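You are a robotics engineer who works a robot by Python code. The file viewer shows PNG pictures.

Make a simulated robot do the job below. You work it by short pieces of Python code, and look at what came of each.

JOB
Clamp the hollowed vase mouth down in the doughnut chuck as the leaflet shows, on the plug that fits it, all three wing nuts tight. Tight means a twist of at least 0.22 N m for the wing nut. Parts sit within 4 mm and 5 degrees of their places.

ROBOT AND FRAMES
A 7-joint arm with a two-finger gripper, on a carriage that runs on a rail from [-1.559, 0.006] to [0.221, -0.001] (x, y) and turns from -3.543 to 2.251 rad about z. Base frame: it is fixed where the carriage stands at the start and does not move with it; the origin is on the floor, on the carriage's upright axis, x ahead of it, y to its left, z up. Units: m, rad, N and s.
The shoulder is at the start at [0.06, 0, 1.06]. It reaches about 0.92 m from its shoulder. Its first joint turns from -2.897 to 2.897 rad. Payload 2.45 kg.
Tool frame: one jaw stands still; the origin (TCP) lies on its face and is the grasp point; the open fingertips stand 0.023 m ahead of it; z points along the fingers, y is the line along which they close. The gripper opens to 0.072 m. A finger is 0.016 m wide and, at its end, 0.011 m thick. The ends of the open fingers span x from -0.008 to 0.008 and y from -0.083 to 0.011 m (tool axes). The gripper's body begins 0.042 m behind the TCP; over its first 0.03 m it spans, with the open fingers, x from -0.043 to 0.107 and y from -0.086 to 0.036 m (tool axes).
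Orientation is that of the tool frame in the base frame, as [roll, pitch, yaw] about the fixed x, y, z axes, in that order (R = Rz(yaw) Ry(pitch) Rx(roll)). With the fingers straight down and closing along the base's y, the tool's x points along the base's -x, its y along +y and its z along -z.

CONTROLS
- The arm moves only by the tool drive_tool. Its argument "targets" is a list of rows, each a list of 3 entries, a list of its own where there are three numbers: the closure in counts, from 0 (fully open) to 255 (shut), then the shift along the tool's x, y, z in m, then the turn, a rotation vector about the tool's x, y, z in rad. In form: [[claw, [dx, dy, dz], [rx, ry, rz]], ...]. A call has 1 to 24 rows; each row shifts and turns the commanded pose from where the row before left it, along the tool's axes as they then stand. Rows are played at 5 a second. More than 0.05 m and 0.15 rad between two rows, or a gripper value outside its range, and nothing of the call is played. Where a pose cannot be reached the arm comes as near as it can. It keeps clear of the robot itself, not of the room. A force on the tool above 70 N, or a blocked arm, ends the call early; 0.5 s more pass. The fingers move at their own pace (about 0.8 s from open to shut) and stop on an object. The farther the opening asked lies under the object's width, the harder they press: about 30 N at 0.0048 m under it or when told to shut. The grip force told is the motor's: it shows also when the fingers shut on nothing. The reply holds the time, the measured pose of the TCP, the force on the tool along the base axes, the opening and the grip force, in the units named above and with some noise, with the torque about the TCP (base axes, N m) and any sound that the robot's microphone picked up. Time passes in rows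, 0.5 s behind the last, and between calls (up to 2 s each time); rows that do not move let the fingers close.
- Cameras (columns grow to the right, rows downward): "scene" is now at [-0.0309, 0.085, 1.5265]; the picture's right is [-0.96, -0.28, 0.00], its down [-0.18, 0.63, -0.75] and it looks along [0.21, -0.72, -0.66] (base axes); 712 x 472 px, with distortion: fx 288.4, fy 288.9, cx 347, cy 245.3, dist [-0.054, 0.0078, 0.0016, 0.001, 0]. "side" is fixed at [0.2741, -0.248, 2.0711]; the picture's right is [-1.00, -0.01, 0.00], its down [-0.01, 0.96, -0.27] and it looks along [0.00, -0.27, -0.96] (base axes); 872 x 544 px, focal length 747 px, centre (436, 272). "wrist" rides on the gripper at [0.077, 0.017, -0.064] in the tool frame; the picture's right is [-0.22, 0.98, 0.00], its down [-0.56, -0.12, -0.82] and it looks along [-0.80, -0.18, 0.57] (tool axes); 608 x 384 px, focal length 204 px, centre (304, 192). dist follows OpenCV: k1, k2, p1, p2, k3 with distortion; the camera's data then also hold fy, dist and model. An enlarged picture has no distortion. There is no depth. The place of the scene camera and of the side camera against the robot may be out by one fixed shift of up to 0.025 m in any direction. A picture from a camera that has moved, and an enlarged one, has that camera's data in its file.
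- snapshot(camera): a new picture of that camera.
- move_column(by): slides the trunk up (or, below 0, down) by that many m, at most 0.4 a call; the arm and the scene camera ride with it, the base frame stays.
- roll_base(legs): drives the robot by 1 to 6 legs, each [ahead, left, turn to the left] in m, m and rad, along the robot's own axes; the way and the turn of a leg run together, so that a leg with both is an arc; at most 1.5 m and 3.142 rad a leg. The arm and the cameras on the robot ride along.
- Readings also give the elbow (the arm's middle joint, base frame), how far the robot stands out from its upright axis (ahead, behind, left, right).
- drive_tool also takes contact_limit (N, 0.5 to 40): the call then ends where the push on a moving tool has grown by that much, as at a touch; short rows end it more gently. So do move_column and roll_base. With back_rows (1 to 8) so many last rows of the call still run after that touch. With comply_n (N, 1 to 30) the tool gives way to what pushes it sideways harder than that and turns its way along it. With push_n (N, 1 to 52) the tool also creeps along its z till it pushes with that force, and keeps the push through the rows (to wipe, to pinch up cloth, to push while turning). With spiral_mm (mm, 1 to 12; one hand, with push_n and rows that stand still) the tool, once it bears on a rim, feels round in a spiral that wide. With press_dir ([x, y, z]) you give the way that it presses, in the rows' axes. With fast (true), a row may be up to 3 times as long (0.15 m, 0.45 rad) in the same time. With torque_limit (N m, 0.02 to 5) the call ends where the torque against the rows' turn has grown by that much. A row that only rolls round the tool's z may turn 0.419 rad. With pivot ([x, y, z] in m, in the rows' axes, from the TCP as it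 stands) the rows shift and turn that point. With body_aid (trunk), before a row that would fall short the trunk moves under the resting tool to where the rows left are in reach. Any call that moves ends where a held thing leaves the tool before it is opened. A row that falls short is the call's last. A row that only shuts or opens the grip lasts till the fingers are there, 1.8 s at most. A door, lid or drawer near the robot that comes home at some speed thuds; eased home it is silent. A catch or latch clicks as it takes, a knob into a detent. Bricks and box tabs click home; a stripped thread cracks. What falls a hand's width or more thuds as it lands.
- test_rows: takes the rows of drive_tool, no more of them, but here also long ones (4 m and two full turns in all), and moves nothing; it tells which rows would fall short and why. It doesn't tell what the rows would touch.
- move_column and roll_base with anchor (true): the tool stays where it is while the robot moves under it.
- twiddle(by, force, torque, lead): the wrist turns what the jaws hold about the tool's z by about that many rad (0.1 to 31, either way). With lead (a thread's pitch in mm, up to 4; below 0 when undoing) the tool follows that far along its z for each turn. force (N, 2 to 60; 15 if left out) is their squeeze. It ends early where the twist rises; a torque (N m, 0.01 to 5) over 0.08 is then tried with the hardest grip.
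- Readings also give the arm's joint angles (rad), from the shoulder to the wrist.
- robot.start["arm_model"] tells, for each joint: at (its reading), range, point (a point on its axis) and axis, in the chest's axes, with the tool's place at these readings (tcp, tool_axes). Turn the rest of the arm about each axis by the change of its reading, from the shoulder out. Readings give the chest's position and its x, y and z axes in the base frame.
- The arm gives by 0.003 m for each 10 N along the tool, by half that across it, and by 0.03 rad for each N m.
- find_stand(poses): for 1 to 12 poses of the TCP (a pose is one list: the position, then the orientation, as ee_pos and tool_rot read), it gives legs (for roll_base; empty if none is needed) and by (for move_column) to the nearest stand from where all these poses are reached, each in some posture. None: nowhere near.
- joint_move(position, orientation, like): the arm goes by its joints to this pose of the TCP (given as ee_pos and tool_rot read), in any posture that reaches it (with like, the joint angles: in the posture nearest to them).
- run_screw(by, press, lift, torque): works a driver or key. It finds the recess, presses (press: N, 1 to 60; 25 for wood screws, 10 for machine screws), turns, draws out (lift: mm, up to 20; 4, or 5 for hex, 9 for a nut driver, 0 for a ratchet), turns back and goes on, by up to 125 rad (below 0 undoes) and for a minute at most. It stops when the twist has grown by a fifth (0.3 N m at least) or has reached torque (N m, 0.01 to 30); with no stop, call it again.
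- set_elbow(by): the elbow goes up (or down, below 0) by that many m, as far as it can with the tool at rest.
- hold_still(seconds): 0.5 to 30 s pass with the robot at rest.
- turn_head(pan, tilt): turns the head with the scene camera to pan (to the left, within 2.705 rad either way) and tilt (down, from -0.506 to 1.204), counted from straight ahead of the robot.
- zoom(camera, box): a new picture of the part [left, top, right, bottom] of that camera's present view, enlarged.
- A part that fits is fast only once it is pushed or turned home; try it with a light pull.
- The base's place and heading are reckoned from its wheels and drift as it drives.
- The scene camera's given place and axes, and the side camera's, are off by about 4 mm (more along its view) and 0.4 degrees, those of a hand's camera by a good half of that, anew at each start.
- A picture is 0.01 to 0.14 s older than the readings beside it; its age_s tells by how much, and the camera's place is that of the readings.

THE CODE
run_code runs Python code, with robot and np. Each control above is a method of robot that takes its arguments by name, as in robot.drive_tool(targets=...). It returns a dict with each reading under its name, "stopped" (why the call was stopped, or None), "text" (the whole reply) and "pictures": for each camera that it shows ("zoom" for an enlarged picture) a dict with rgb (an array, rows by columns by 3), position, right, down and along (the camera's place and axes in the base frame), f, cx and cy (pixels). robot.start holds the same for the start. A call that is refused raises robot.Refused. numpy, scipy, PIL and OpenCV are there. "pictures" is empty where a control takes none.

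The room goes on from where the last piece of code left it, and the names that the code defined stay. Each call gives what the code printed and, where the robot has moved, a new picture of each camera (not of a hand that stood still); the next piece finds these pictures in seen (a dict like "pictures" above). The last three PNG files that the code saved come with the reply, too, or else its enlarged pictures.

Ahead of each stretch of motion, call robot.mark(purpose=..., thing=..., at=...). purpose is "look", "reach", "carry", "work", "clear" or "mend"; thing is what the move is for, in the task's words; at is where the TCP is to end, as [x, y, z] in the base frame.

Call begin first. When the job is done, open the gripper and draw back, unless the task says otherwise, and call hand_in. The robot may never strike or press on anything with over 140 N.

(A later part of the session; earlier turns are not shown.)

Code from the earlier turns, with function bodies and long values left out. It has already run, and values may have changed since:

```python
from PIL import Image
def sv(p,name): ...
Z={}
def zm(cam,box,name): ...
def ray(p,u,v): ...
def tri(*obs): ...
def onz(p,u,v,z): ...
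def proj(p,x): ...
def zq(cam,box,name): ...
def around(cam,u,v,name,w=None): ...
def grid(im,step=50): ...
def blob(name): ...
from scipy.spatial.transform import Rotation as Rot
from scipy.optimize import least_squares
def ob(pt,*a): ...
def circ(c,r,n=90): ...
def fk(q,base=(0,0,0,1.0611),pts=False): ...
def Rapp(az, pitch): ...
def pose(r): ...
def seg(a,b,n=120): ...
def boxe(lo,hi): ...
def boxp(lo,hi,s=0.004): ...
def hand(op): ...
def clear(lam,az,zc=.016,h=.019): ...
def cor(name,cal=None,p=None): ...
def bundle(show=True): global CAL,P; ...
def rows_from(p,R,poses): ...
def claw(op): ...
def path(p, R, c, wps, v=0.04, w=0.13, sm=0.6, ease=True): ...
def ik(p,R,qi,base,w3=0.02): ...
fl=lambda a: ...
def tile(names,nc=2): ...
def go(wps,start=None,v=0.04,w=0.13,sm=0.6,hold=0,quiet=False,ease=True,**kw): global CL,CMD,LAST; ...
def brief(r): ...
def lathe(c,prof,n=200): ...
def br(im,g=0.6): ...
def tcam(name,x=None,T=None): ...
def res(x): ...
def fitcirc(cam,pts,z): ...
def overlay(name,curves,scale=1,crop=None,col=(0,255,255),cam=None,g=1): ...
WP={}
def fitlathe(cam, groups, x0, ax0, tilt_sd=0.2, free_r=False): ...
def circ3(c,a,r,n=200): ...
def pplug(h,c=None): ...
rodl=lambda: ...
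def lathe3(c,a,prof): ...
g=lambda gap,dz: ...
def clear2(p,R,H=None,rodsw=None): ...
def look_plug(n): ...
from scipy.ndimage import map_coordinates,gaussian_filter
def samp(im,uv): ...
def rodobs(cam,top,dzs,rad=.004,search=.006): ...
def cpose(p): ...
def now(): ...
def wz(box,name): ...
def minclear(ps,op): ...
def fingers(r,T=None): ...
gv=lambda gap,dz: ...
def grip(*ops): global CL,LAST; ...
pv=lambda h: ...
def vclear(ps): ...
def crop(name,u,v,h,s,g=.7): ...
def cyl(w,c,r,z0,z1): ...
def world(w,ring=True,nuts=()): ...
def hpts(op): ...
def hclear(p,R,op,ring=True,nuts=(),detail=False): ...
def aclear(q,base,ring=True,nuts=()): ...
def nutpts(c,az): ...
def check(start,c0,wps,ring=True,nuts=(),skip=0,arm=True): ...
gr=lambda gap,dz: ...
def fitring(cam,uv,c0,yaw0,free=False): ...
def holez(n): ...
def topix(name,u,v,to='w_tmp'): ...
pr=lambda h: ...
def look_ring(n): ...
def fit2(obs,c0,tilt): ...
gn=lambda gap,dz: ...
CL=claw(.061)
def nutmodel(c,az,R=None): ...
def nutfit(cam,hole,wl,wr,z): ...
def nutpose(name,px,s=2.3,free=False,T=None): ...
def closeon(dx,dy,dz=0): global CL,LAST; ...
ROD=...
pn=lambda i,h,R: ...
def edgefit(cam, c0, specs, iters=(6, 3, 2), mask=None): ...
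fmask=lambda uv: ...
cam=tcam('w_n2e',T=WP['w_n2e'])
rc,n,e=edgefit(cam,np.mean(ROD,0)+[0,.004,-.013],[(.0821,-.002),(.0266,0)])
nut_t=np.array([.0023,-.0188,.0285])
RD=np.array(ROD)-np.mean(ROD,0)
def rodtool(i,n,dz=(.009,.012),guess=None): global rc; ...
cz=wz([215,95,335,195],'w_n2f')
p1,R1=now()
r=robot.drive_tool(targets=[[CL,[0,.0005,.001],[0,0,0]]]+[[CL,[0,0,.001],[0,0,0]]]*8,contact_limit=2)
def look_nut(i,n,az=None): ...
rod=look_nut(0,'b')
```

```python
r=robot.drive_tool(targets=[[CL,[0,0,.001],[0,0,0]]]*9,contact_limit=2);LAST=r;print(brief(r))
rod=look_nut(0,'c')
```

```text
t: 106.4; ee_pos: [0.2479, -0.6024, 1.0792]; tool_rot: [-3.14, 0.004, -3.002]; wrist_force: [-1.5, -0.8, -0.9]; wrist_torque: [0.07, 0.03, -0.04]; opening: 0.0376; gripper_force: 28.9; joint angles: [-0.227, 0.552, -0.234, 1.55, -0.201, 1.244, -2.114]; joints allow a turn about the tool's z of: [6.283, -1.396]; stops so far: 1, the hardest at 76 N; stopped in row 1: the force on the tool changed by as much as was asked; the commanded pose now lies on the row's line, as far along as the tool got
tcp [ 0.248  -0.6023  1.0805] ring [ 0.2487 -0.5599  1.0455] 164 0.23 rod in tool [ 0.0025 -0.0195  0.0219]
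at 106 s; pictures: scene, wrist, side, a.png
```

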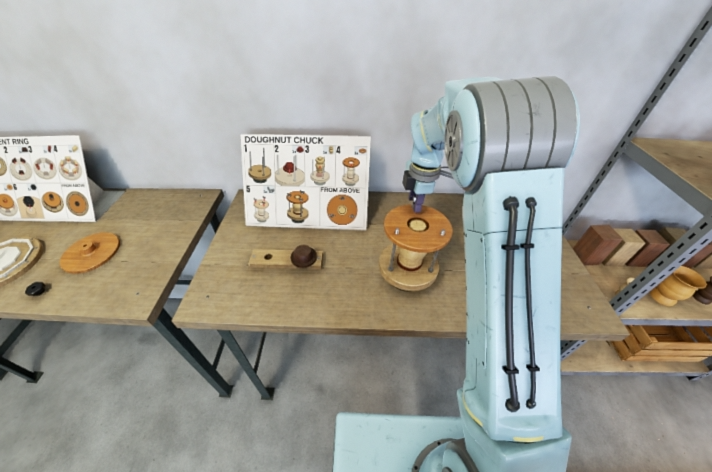

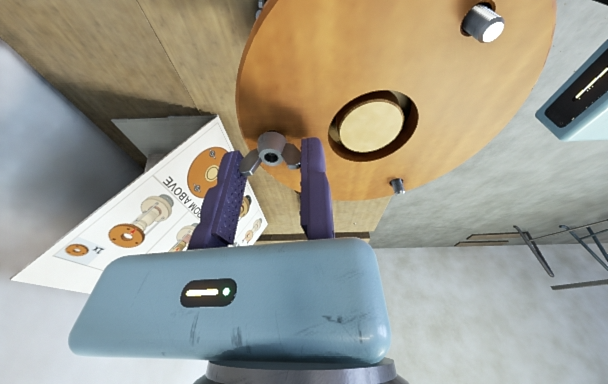

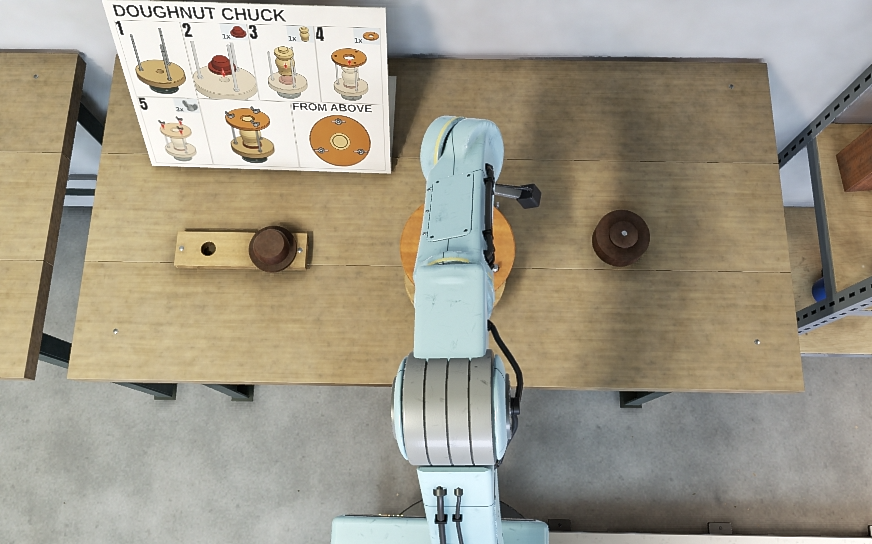

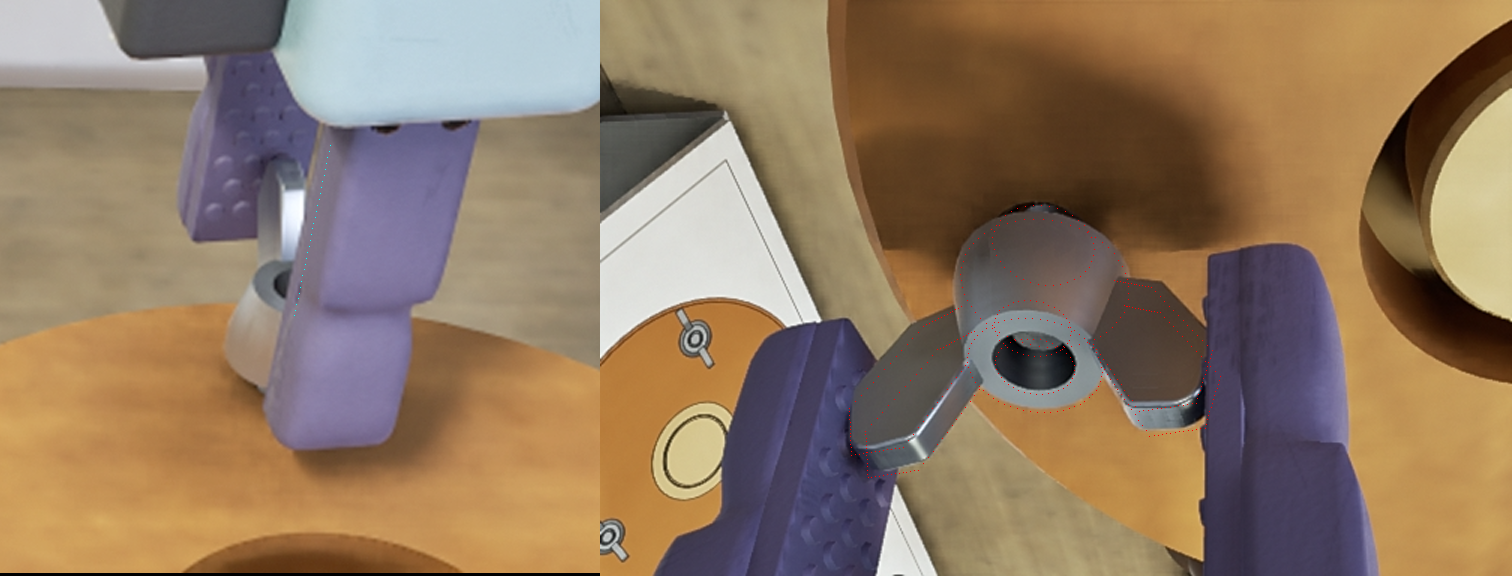

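```python
robot.mark(purpose='work',thing='wing nut',at=fl(now()[0]))
def turn(ang,n,piv,c,dz=0,**kw):
    global LAST
    r=robot.drive_tool(targets=[[c,[0,0,dz/n],[0,0,ang/n]]]*n,pivot=fl(piv),**kw);LAST=r;return r
def ft(r,piv):
    p,R=pose(r);F=R.T@r['wrist_force'];T=R.T@r['wrist_torque'];return 'F_tool',F,'twist',round(float((T-np.cross(piv,F))[2]),3)
piv=np.array([.0023,-.019,0])
try:
    r=turn(np.pi,10,piv,CL,push_n=2,torque_limit=.3);print(brief(r),ft(r,piv))
    rod=look_nut(0,'d')
except robot.Refused as e: print('refused',e)
```

```text
refused row 1 steps farther than a row can; nothing moved
at 106 s; pictures: scene, wrist, side
```

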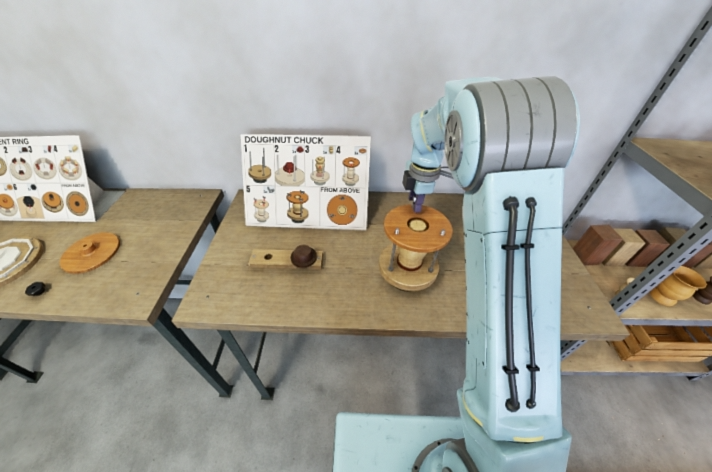

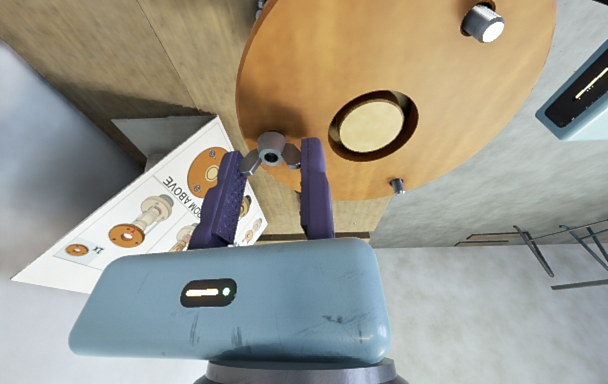

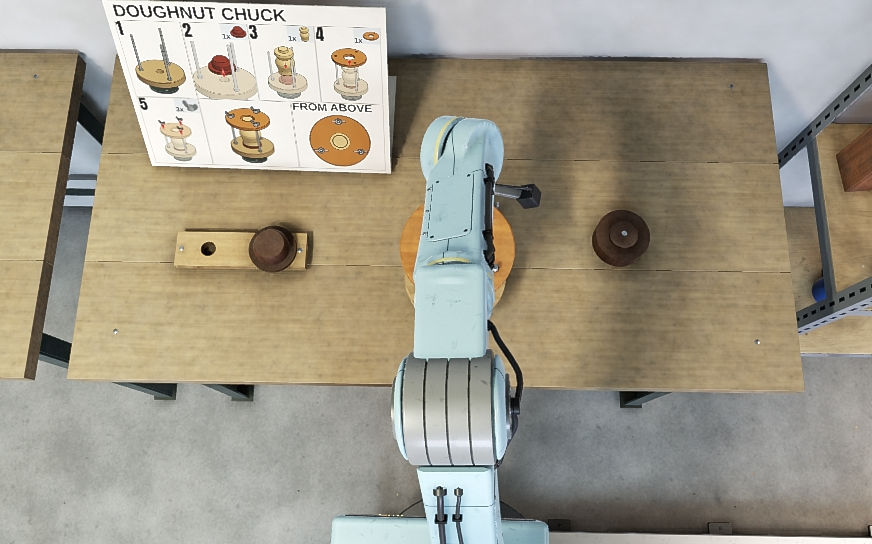

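```python
try:
    r=turn(np.pi,21,piv,CL,push_n=2,torque_limit=.3);print(brief(r),ft(r,piv))
    rod=look_nut(0,'d')
except robot.Refused as e: print('refused',e)
```

```text
t: 111.0; ee_pos: [0.2483, -0.6402, 1.079]; tool_rot: [3.142, -0.001, 0.145]; wrist_force: [-4.8, 0.2, 0.0]; wrist_torque: [-0.03, 0.1, 0.14]; opening: 0.0376; gripper_force: 28.6; joint angles: [-0.595, 0.827, -0.986, 1.381, 0.237, 1.545, 0.536]; joints allow a turn about the tool's z of: [3.491, -4.363]; stops so far: 1, the hardest at 76 N ('F_tool', array([-4.7207, -0.8915, -0.0044]), 'twist', -0.048)
tcp [ 0.2463 -0.6405  1.0797] ring [ 0.2455 -0.5602  1.0461] 113 0.21 rod in tool [ 0.0014 -0.0182  0.0206]
at 111 s; pictures: scene, wrist, side, a.png
```

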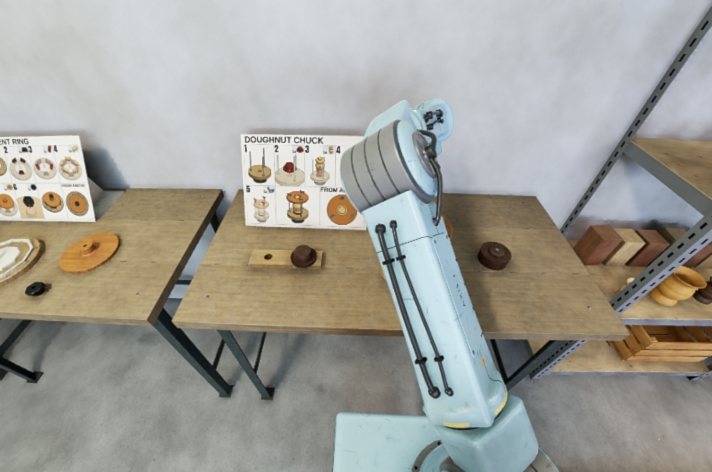

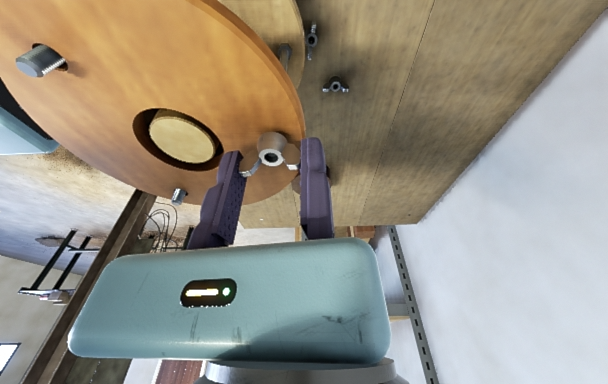

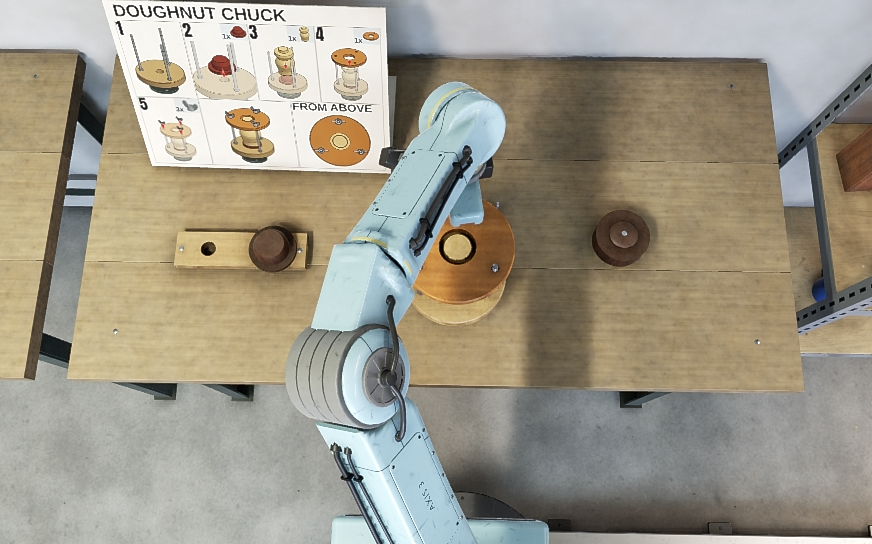

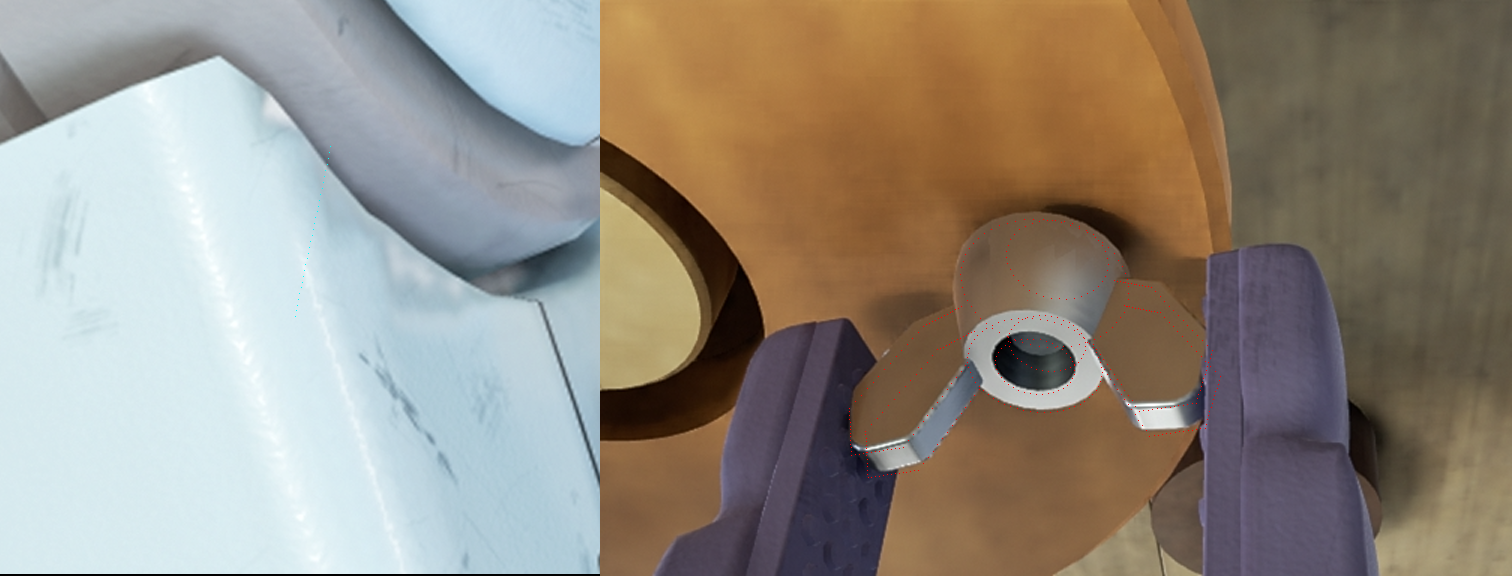

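```python
Rz=lambda a:Rot.from_rotvec([0,0,a]).as_matrix()
OP,GR=claw(.0455),claw(.030)
def back(piv,ang=np.pi,corr=(0,0,0)):
    global LAST,CL
    c=piv+np.array(corr);n=int(np.ceil((ang-.24)/.44))
    seq=[(-.12,.0035)]+[(-.12-(ang-.24)*(k+1)/n,.004) for k in range(n)]+[(-ang,0)]
    ps=[(np.zeros(3),np.eye(3),OP)]+[(c-Rz(a)@(piv-[0,g,0]),Rz(a),OP) for a,g in seq];ps.append((ps[-1][0],ps[-1][1],GR))
    rows=rows_from(np.zeros(3),np.eye(3),ps);rows[-1]=[GR,[0,0,0],[0,0,0]]
    r=robot.drive_tool(targets=rows,fast=True);LAST=r;CL=GR;return r
def short(r,piv):
    _,F,_,T=ft(r,piv);return 't %.1f pos %s yaw %.3f op %.4f gf %.0f F %s twist %.3f %s'%(r['t'],r['ee_pos'],r['tool_rot'][2],r['opening'],r['gripper_force'],np.round(F,1),T,[l for l in r['text'].split('\n') if l.startswith(('stopped','sound','heard'))] or '')
def corr(r):
    F=pose(r)[1].T@r['wrist_force'];return F*[.00007,.00007,.00015]
ims=[]
for k in range(2):
    r=back(piv,corr=corr(LAST));print('back',short(r,piv));wz([215,95,335,195],'w_t');ims.append(Z['w_t']['rgb'])
    if r['stopped'] or not .036<r['opening']<.039:break
    r=turn(np.pi,11,piv,GR,dz=.000625,fast=True,torque_limit=.3);print('turn',short(r,piv));wz([215,95,335,195],'w_t');ims.append(Z['w_t']['rgb'])
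    if r['stopped']:break
Image.fromarray(tile(ims)).save('b.png');rod=look_nut(0,'e')
```

```text
back t 114.2 pos [0.2486, -0.6015, 1.0792] yaw -2.996 op 0.0376 gf 24 F [-0.2 -0.3 -0.5] twist -0.086 
turn t 116.8 pos [0.2476, -0.6399, 1.0789] yaw 0.143 op 0.0376 gf 24 F [-3.1 -0.9 -0.6] twist -0.069 
back t 119.8 pos [0.2485, -0.6016, 1.079] yaw -2.995 op 0.0376 gf 24 F [-0.6 -1.3 -0.2] twist -0.035 
turn t 122.4 pos [0.2481, -0.6399, 1.0771] yaw 0.144 op 0.0376 gf 30 F [-3.4 -1.5 -0.2] twist -0.032 
tile 700 400
tcp [ 0.2446 -0.6412  1.0777] ring [ 0.2441 -0.5609  1.0457] 112 0.2 rod in tool [ 0.0016 -0.0183  0.0189]
at 122 s; pictures: scene, wrist, side, b.png, a.png
```

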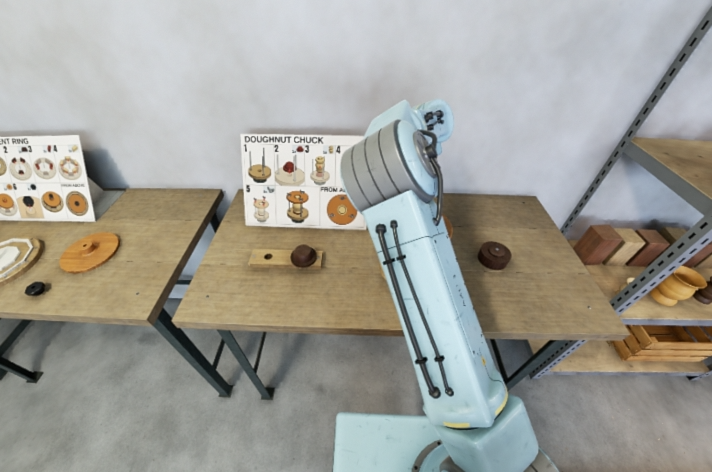

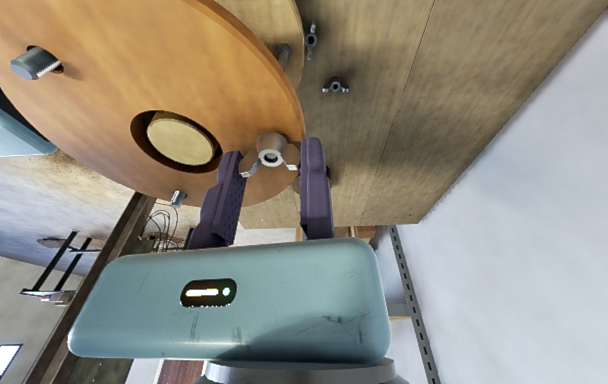

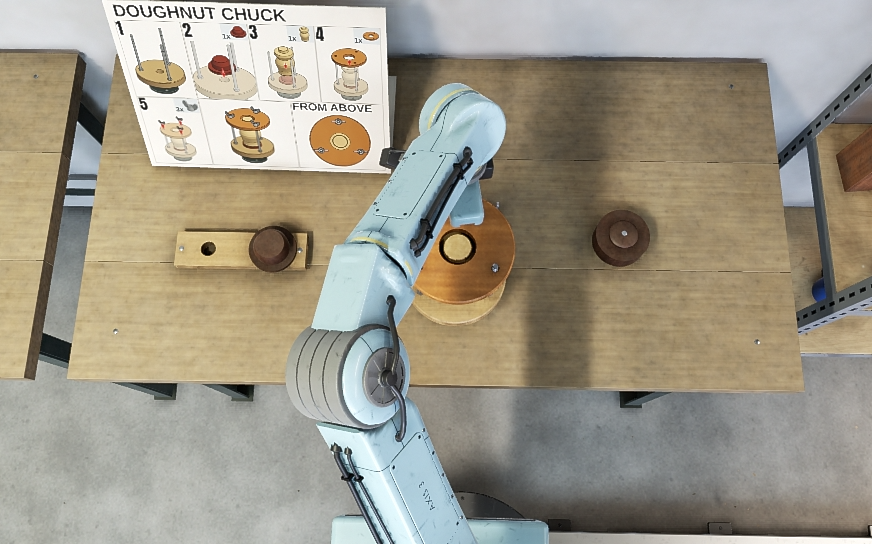

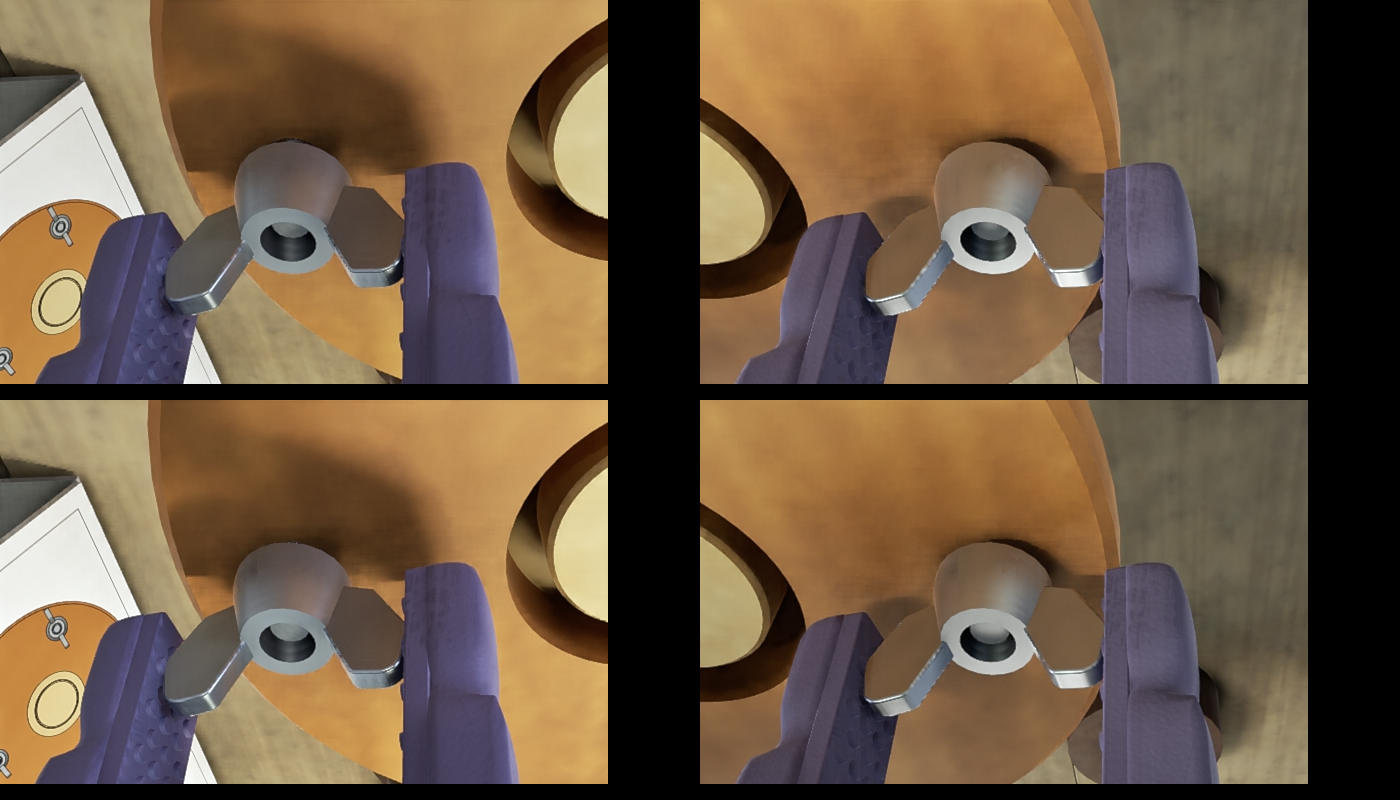

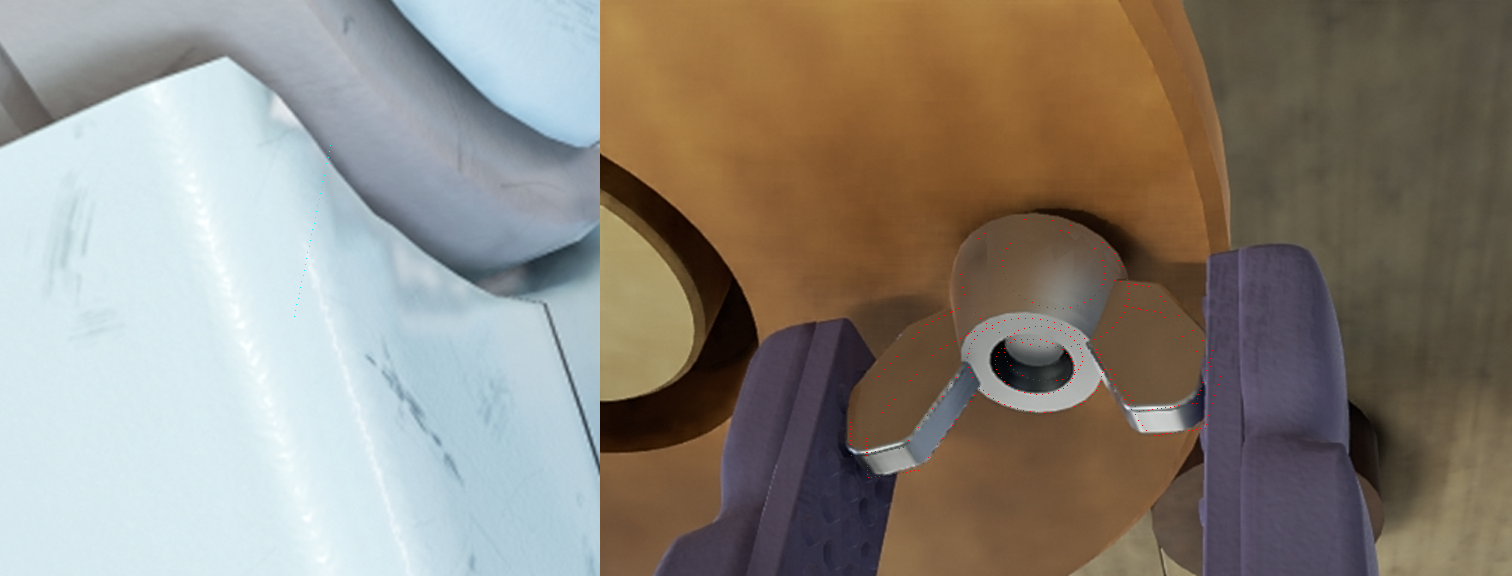

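```python
def strokes(nfast,nslow,tl=.28):
    for k in range(nfast+nslow):
        r=back(piv,corr=corr(LAST));print('back',short(r,piv))
        if r['stopped'] or not .036<r['opening']<.039:return r
        r=turn(np.pi,11,piv,GR,dz=.000625,fast=True,torque_limit=.2) if k<nfast else turn(np.pi,21,piv,GR,dz=.000625,torque_limit=tl)
        print('turn',short(r,piv))
        if r['stopped'] or ft(r,piv)[3]<-.16:return r
    return r
r=strokes(4,3);print(brief(r));rod=look_nut(0,'f')
```

```text
back t 125.4 pos [0.2471, -0.6023, 1.0778] yaw -2.992 op 0.0376 gf 24 F [-0.3 -2.6 -0.4] twist -0.008 
turn t 128.4 pos [0.2488, -0.6396, 1.076] yaw 0.144 op 0.0376 gf 24 F [-3.5  0.8  0. ] twist -0.006 
back t 131.3 pos [0.2479, -0.6029, 1.0754] yaw -2.993 op 0.0376 gf 24 F [ 0.1 -2.3 -0.9] twist -0.047 
turn t 134.0 pos [0.2488, -0.6405, 1.0761] yaw 0.143 op 0.0376 gf 30 F [-1.7  0.3 -4. ] twist -0.049 
back t 137.4 pos [0.2476, -0.6016, 1.076] yaw -2.987 op 0.0376 gf 24 F [ 0.1 -2.8 -0.6] twist -0.056 
turn t 141.6 pos [0.2486, -0.6385, 1.0746] yaw 0.145 op 0.0376 gf 24 F [-0.5  0.1 -3.6] twist -0.010 
back t 144.7 pos [0.2491, -0.6009, 1.0746] yaw -2.986 op 0.0376 gf 24 F [ 0.7 -4.1  0.6] twist 0.037 
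turn t 146.7 pos [0.2678, -0.6176, 1.074] yaw 1.954 op 0.0376 gf 24 F [-3.2 -1.4 -0.2] twist -0.056 ['stopped in row 6: the torque grew by the amount asked; the commanded pose is now the measured one']
t: 146.7; ee_pos: [0.2678, -0.6176, 1.074]; tool_rot: [-3.139, 0.005, 1.954]; wrist_force: [-0.1, -3.5, 0.2]; wrist_torque: [-0.06, 0.08, 0.12]; opening: 0.0376; gripper_force: 24.2; joint angles: [-0.382, 0.616, -0.44, 1.496, -0.073, 1.279, -0.869]; joints allow a turn about the tool's z of: [5.411, -2.618]; stops so far: 1, the hardest at 76 N; stopped in row 6: the torque grew by the amount asked; the commanded pose is now the measured one
tcp [ 0.2662 -0.6183  1.0757] ring [ 0.2471 -0.5625  1.0461] 109 0.27 rod in tool [ 0.0016 -0.0204  0.0166]
at 147 s; pictures: scene, wrist, side, a.png
```

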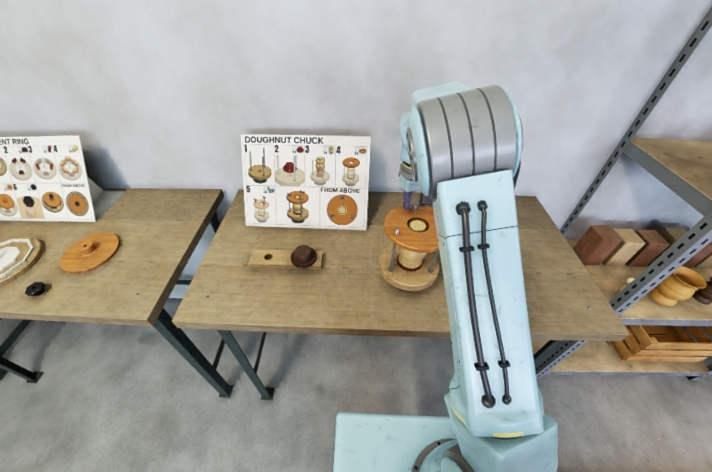

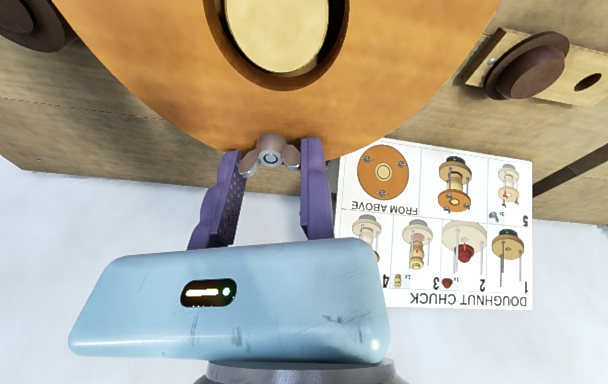

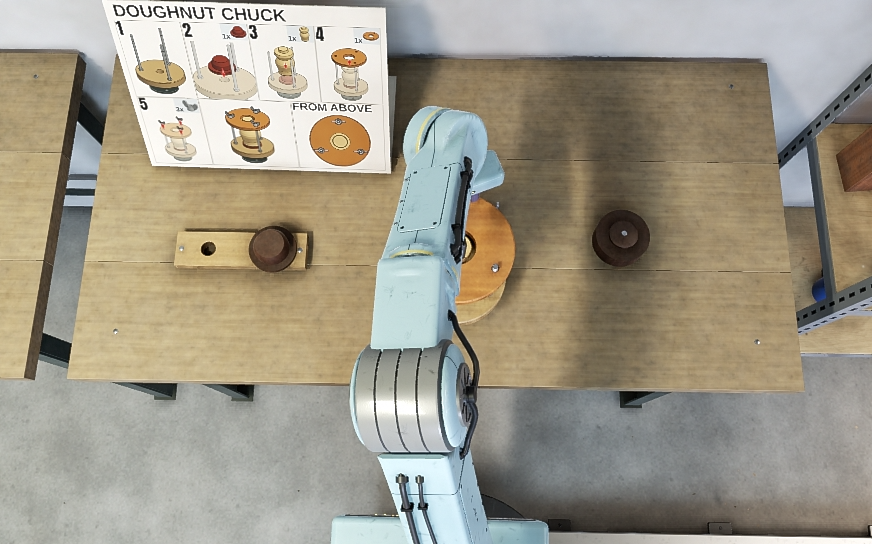

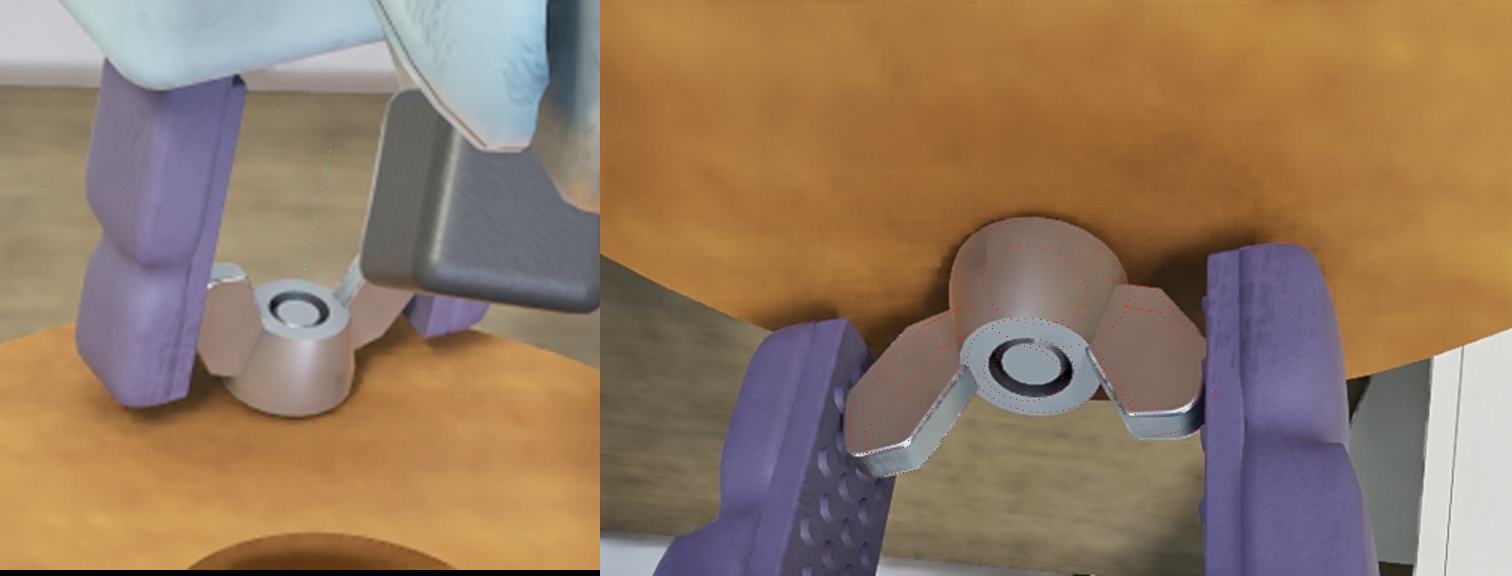

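```python
zq('scene',[378,195,458,255],'c_lv0')
r=turn(1.81,13,piv,GR,dz=.00036,torque_limit=.28);print(short(r,piv))
if not r['stopped']:
    r=back(piv,corr=corr(LAST));print('back',short(r,piv))
rod=look_nut(0,'g')
zq('scene',[378,195,458,255],'c_lv1');Image.fromarray(tile(['c_lv0','c_lv1'])).save('b.png')
```

```text
t 149.7 pos [0.2473, -0.6393, 1.0737] yaw 0.134 op 0.0376 gf 30 F [-2.4 -0.5  0.6] twist -0.074 
back t 152.4 pos [0.2486, -0.6025, 1.0755] yaw -3.005 op 0.0376 gf 25 F [-1.2 -1.  -0.6] twist 0.015 
tcp [ 0.2475 -0.6013  1.0761] ring [ 0.2475 -0.5592  1.0462] 162 0.27 rod in tool [ 0.0031 -0.0196  0.017 ]
tile 800 500
at 152 s; pictures: scene, wrist, side, a.png, b.png
```

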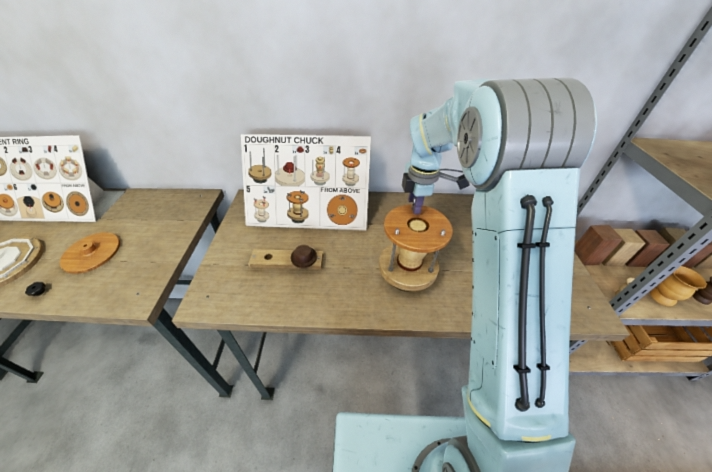

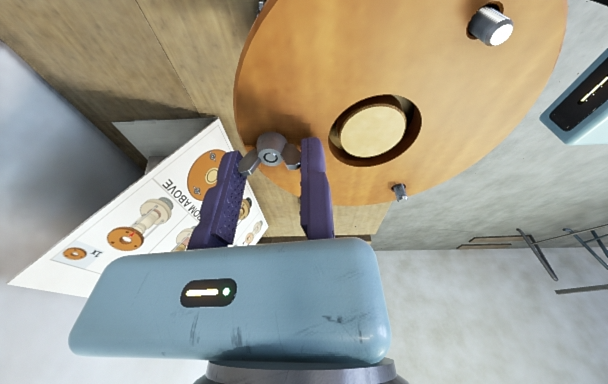

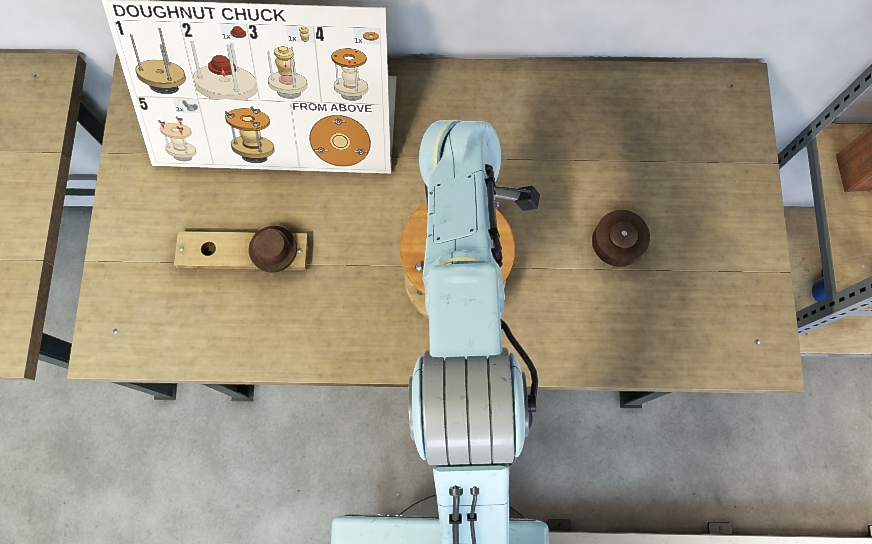

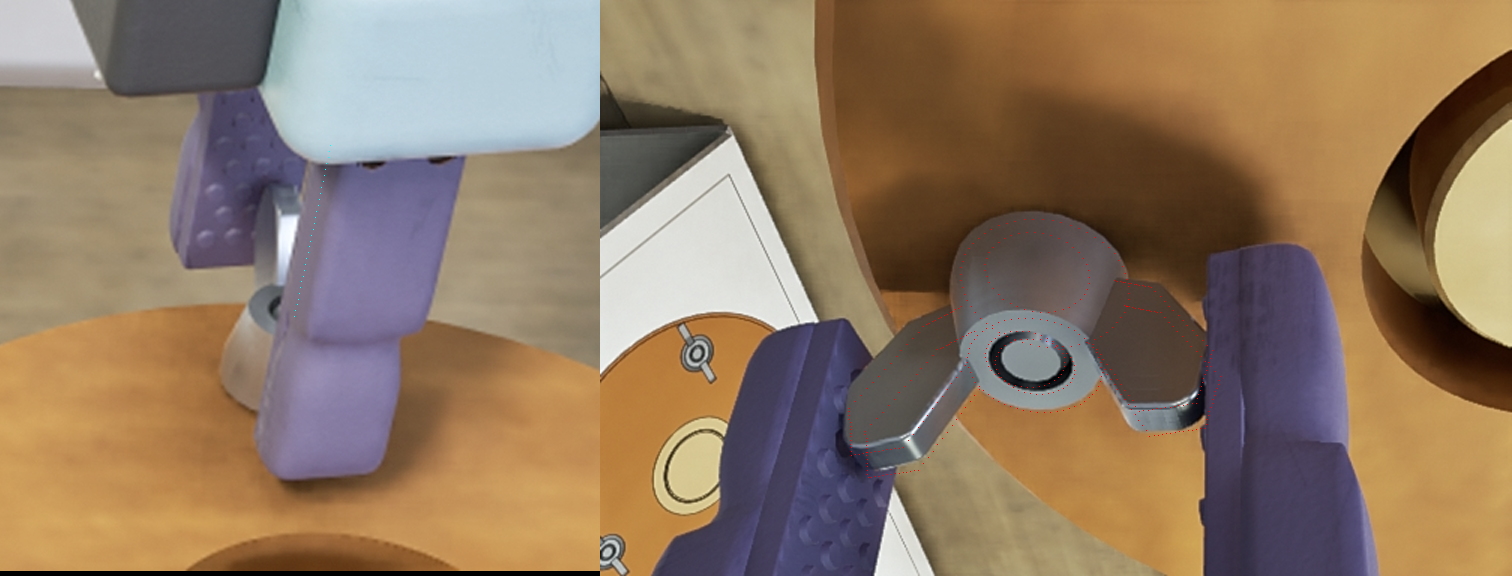

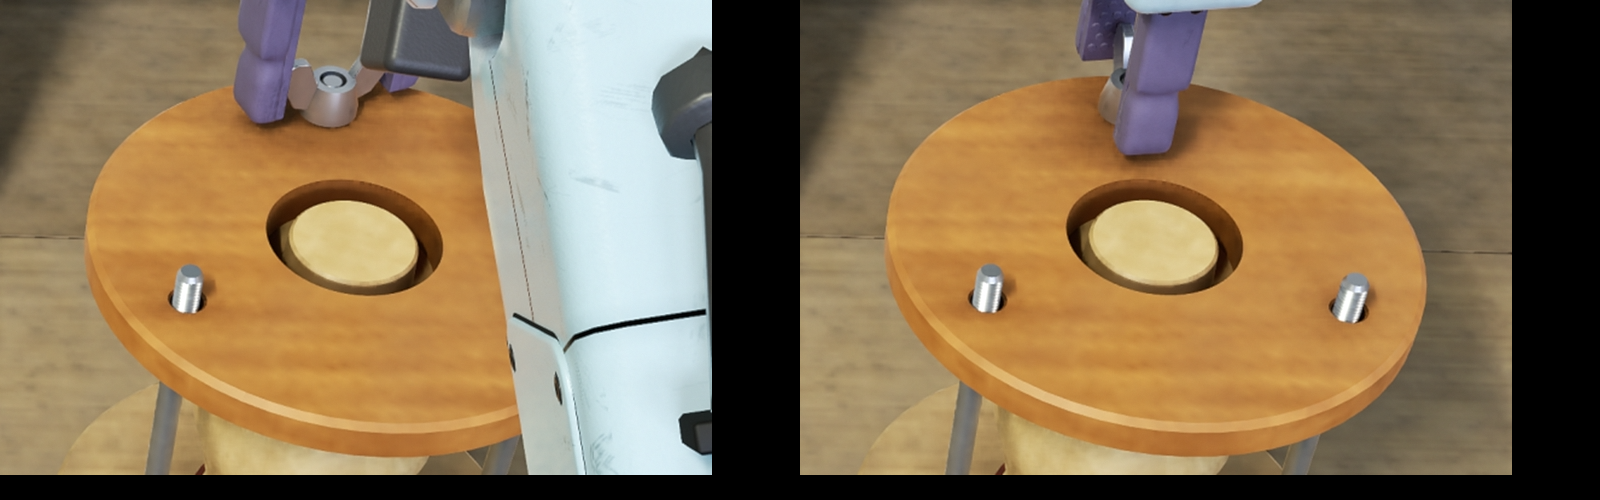

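```python
r=turn(np.pi,21,piv,GR,dz=.000625,torque_limit=.3);print(short(r,piv))
rod=look_nut(0,'h')
zq('scene',[378,195,458,255],'c_lv2');Image.fromarray(tile(['c_lv1','c_lv2'])).save('b.png')
```

```text
t 157.0 pos [0.2479, -0.6395, 1.0743] yaw 0.135 op 0.0376 gf 24 F [-5.8 -0.5  0.1] twist -0.019 
tcp [ 0.2455 -0.6414  1.0765] ring [ 0.2457 -0.5619  1.0481] 110 0.23 rod in tool [ 0.0022 -0.0175  0.0154]
tile 800 500
at 157 s; pictures: scene, wrist, side, a.png, b.png
```

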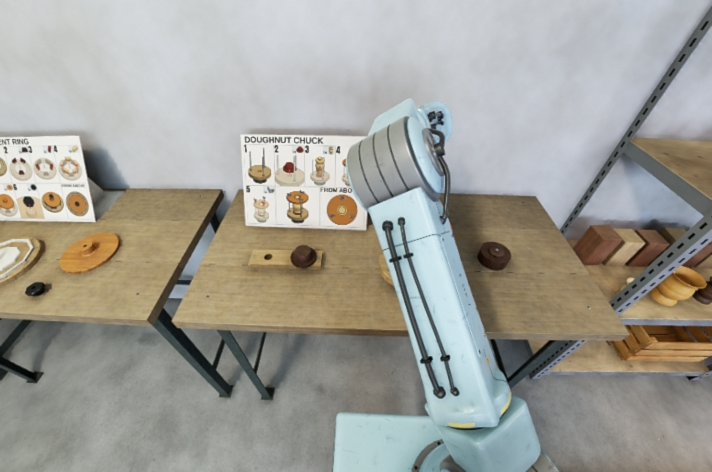

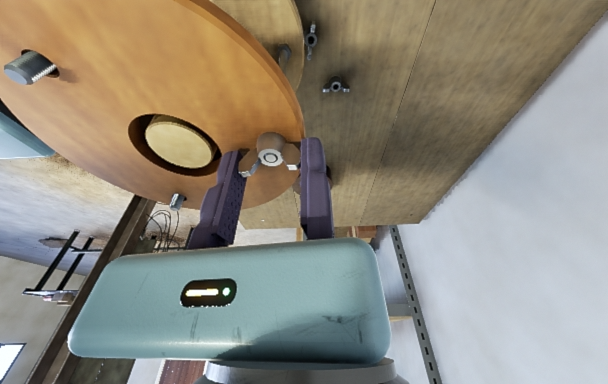

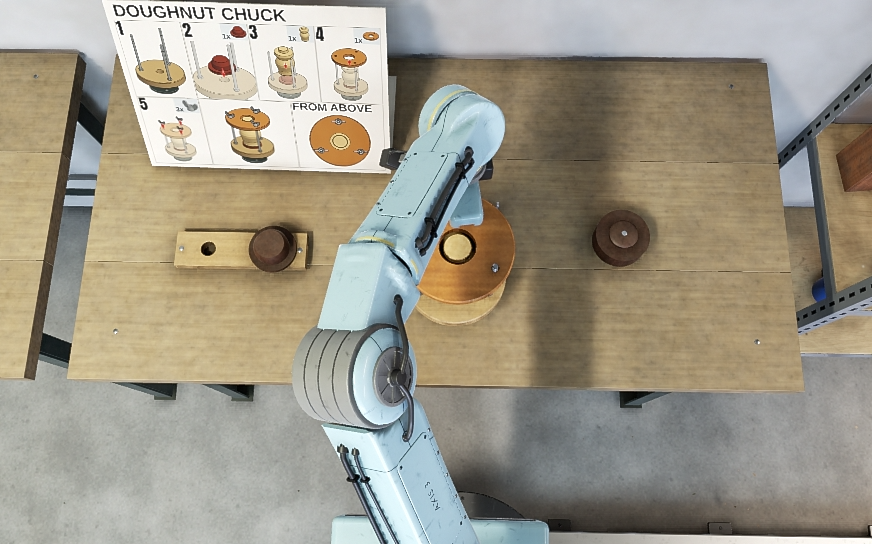

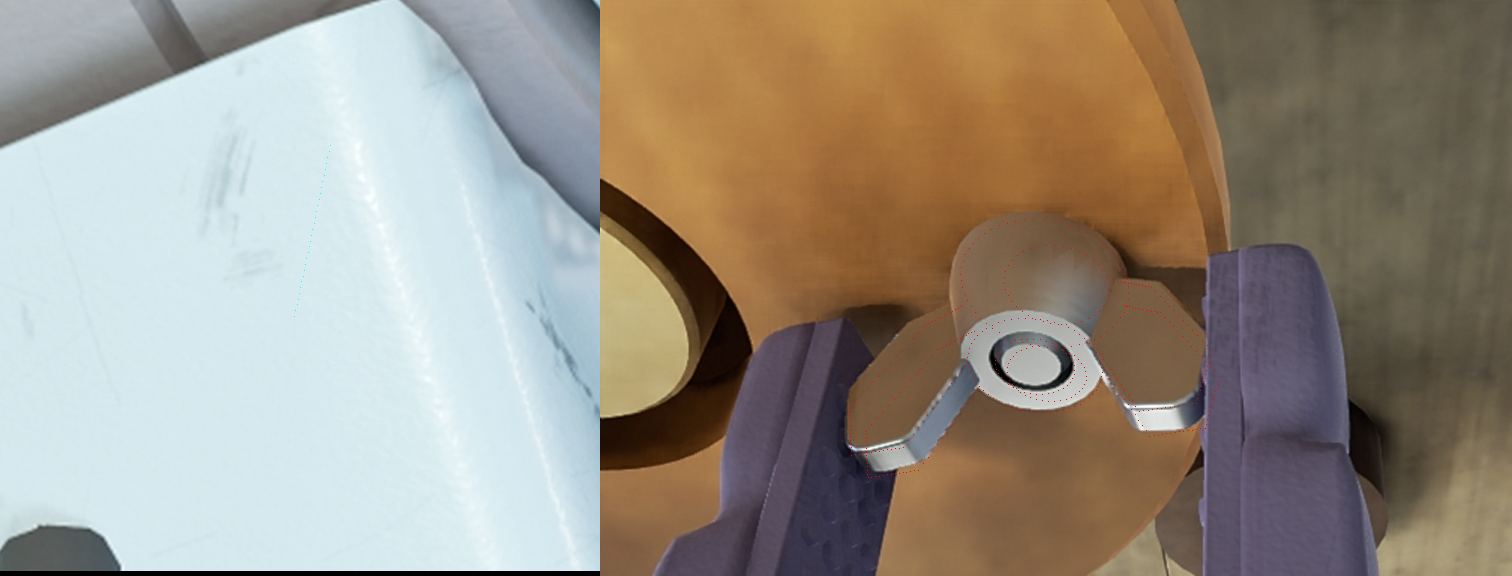

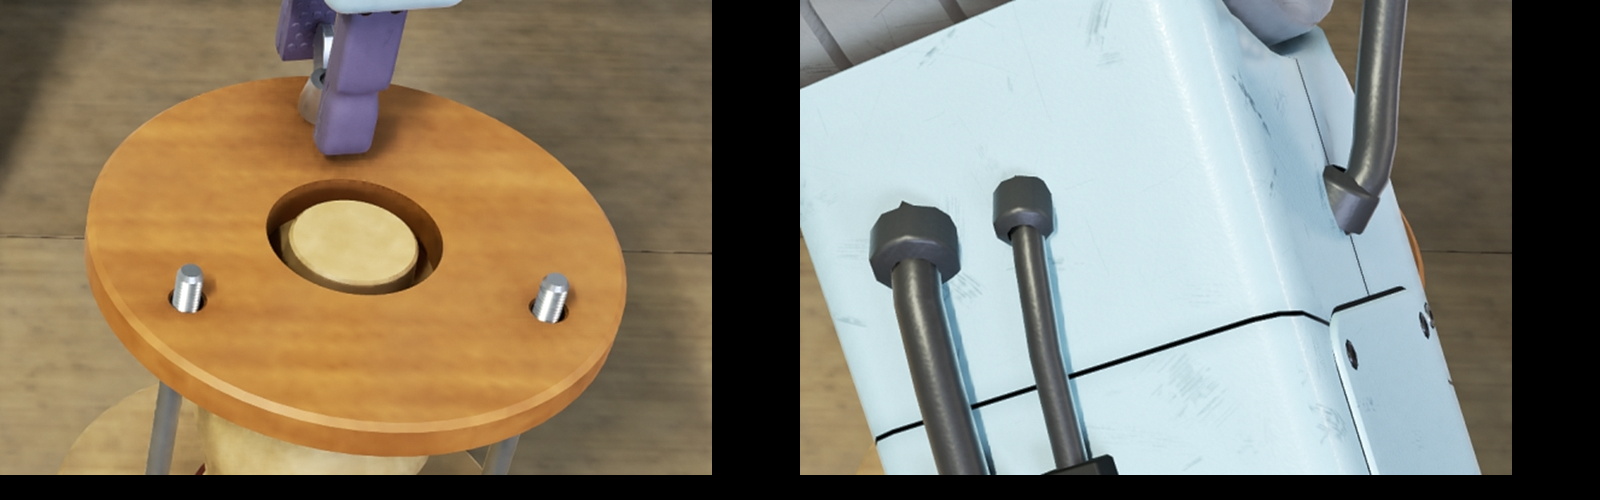

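```python
r=back(piv,corr=corr(LAST));print('back',short(r,piv))
zq('scene',[378,195,458,255],'c_lv2')
d=np.clip(128+3*(Z['c_lv2']['rgb'].astype(int)-Z['c_lv1']['rgb']),0,255).astype(np.uint8)
Image.fromarray(tile(['c_lv2',d])).save('b.png');rod=look_nut(0,'i')
```

```text
back t 160.3 pos [0.2477, -0.6022, 1.0748] yaw -3.001 op 0.0376 gf 24 F [-1.  -2.9 -0.1] twist -0.024 
tile 800 500
tcp [ 0.2483 -0.6018  1.0753] ring [ 0.2493 -0.5596  1.0456] 161 0.26 rod in tool [ 0.0022 -0.0197  0.0168]
at 160 s; pictures: scene, wrist, side, b.png, a.png
```

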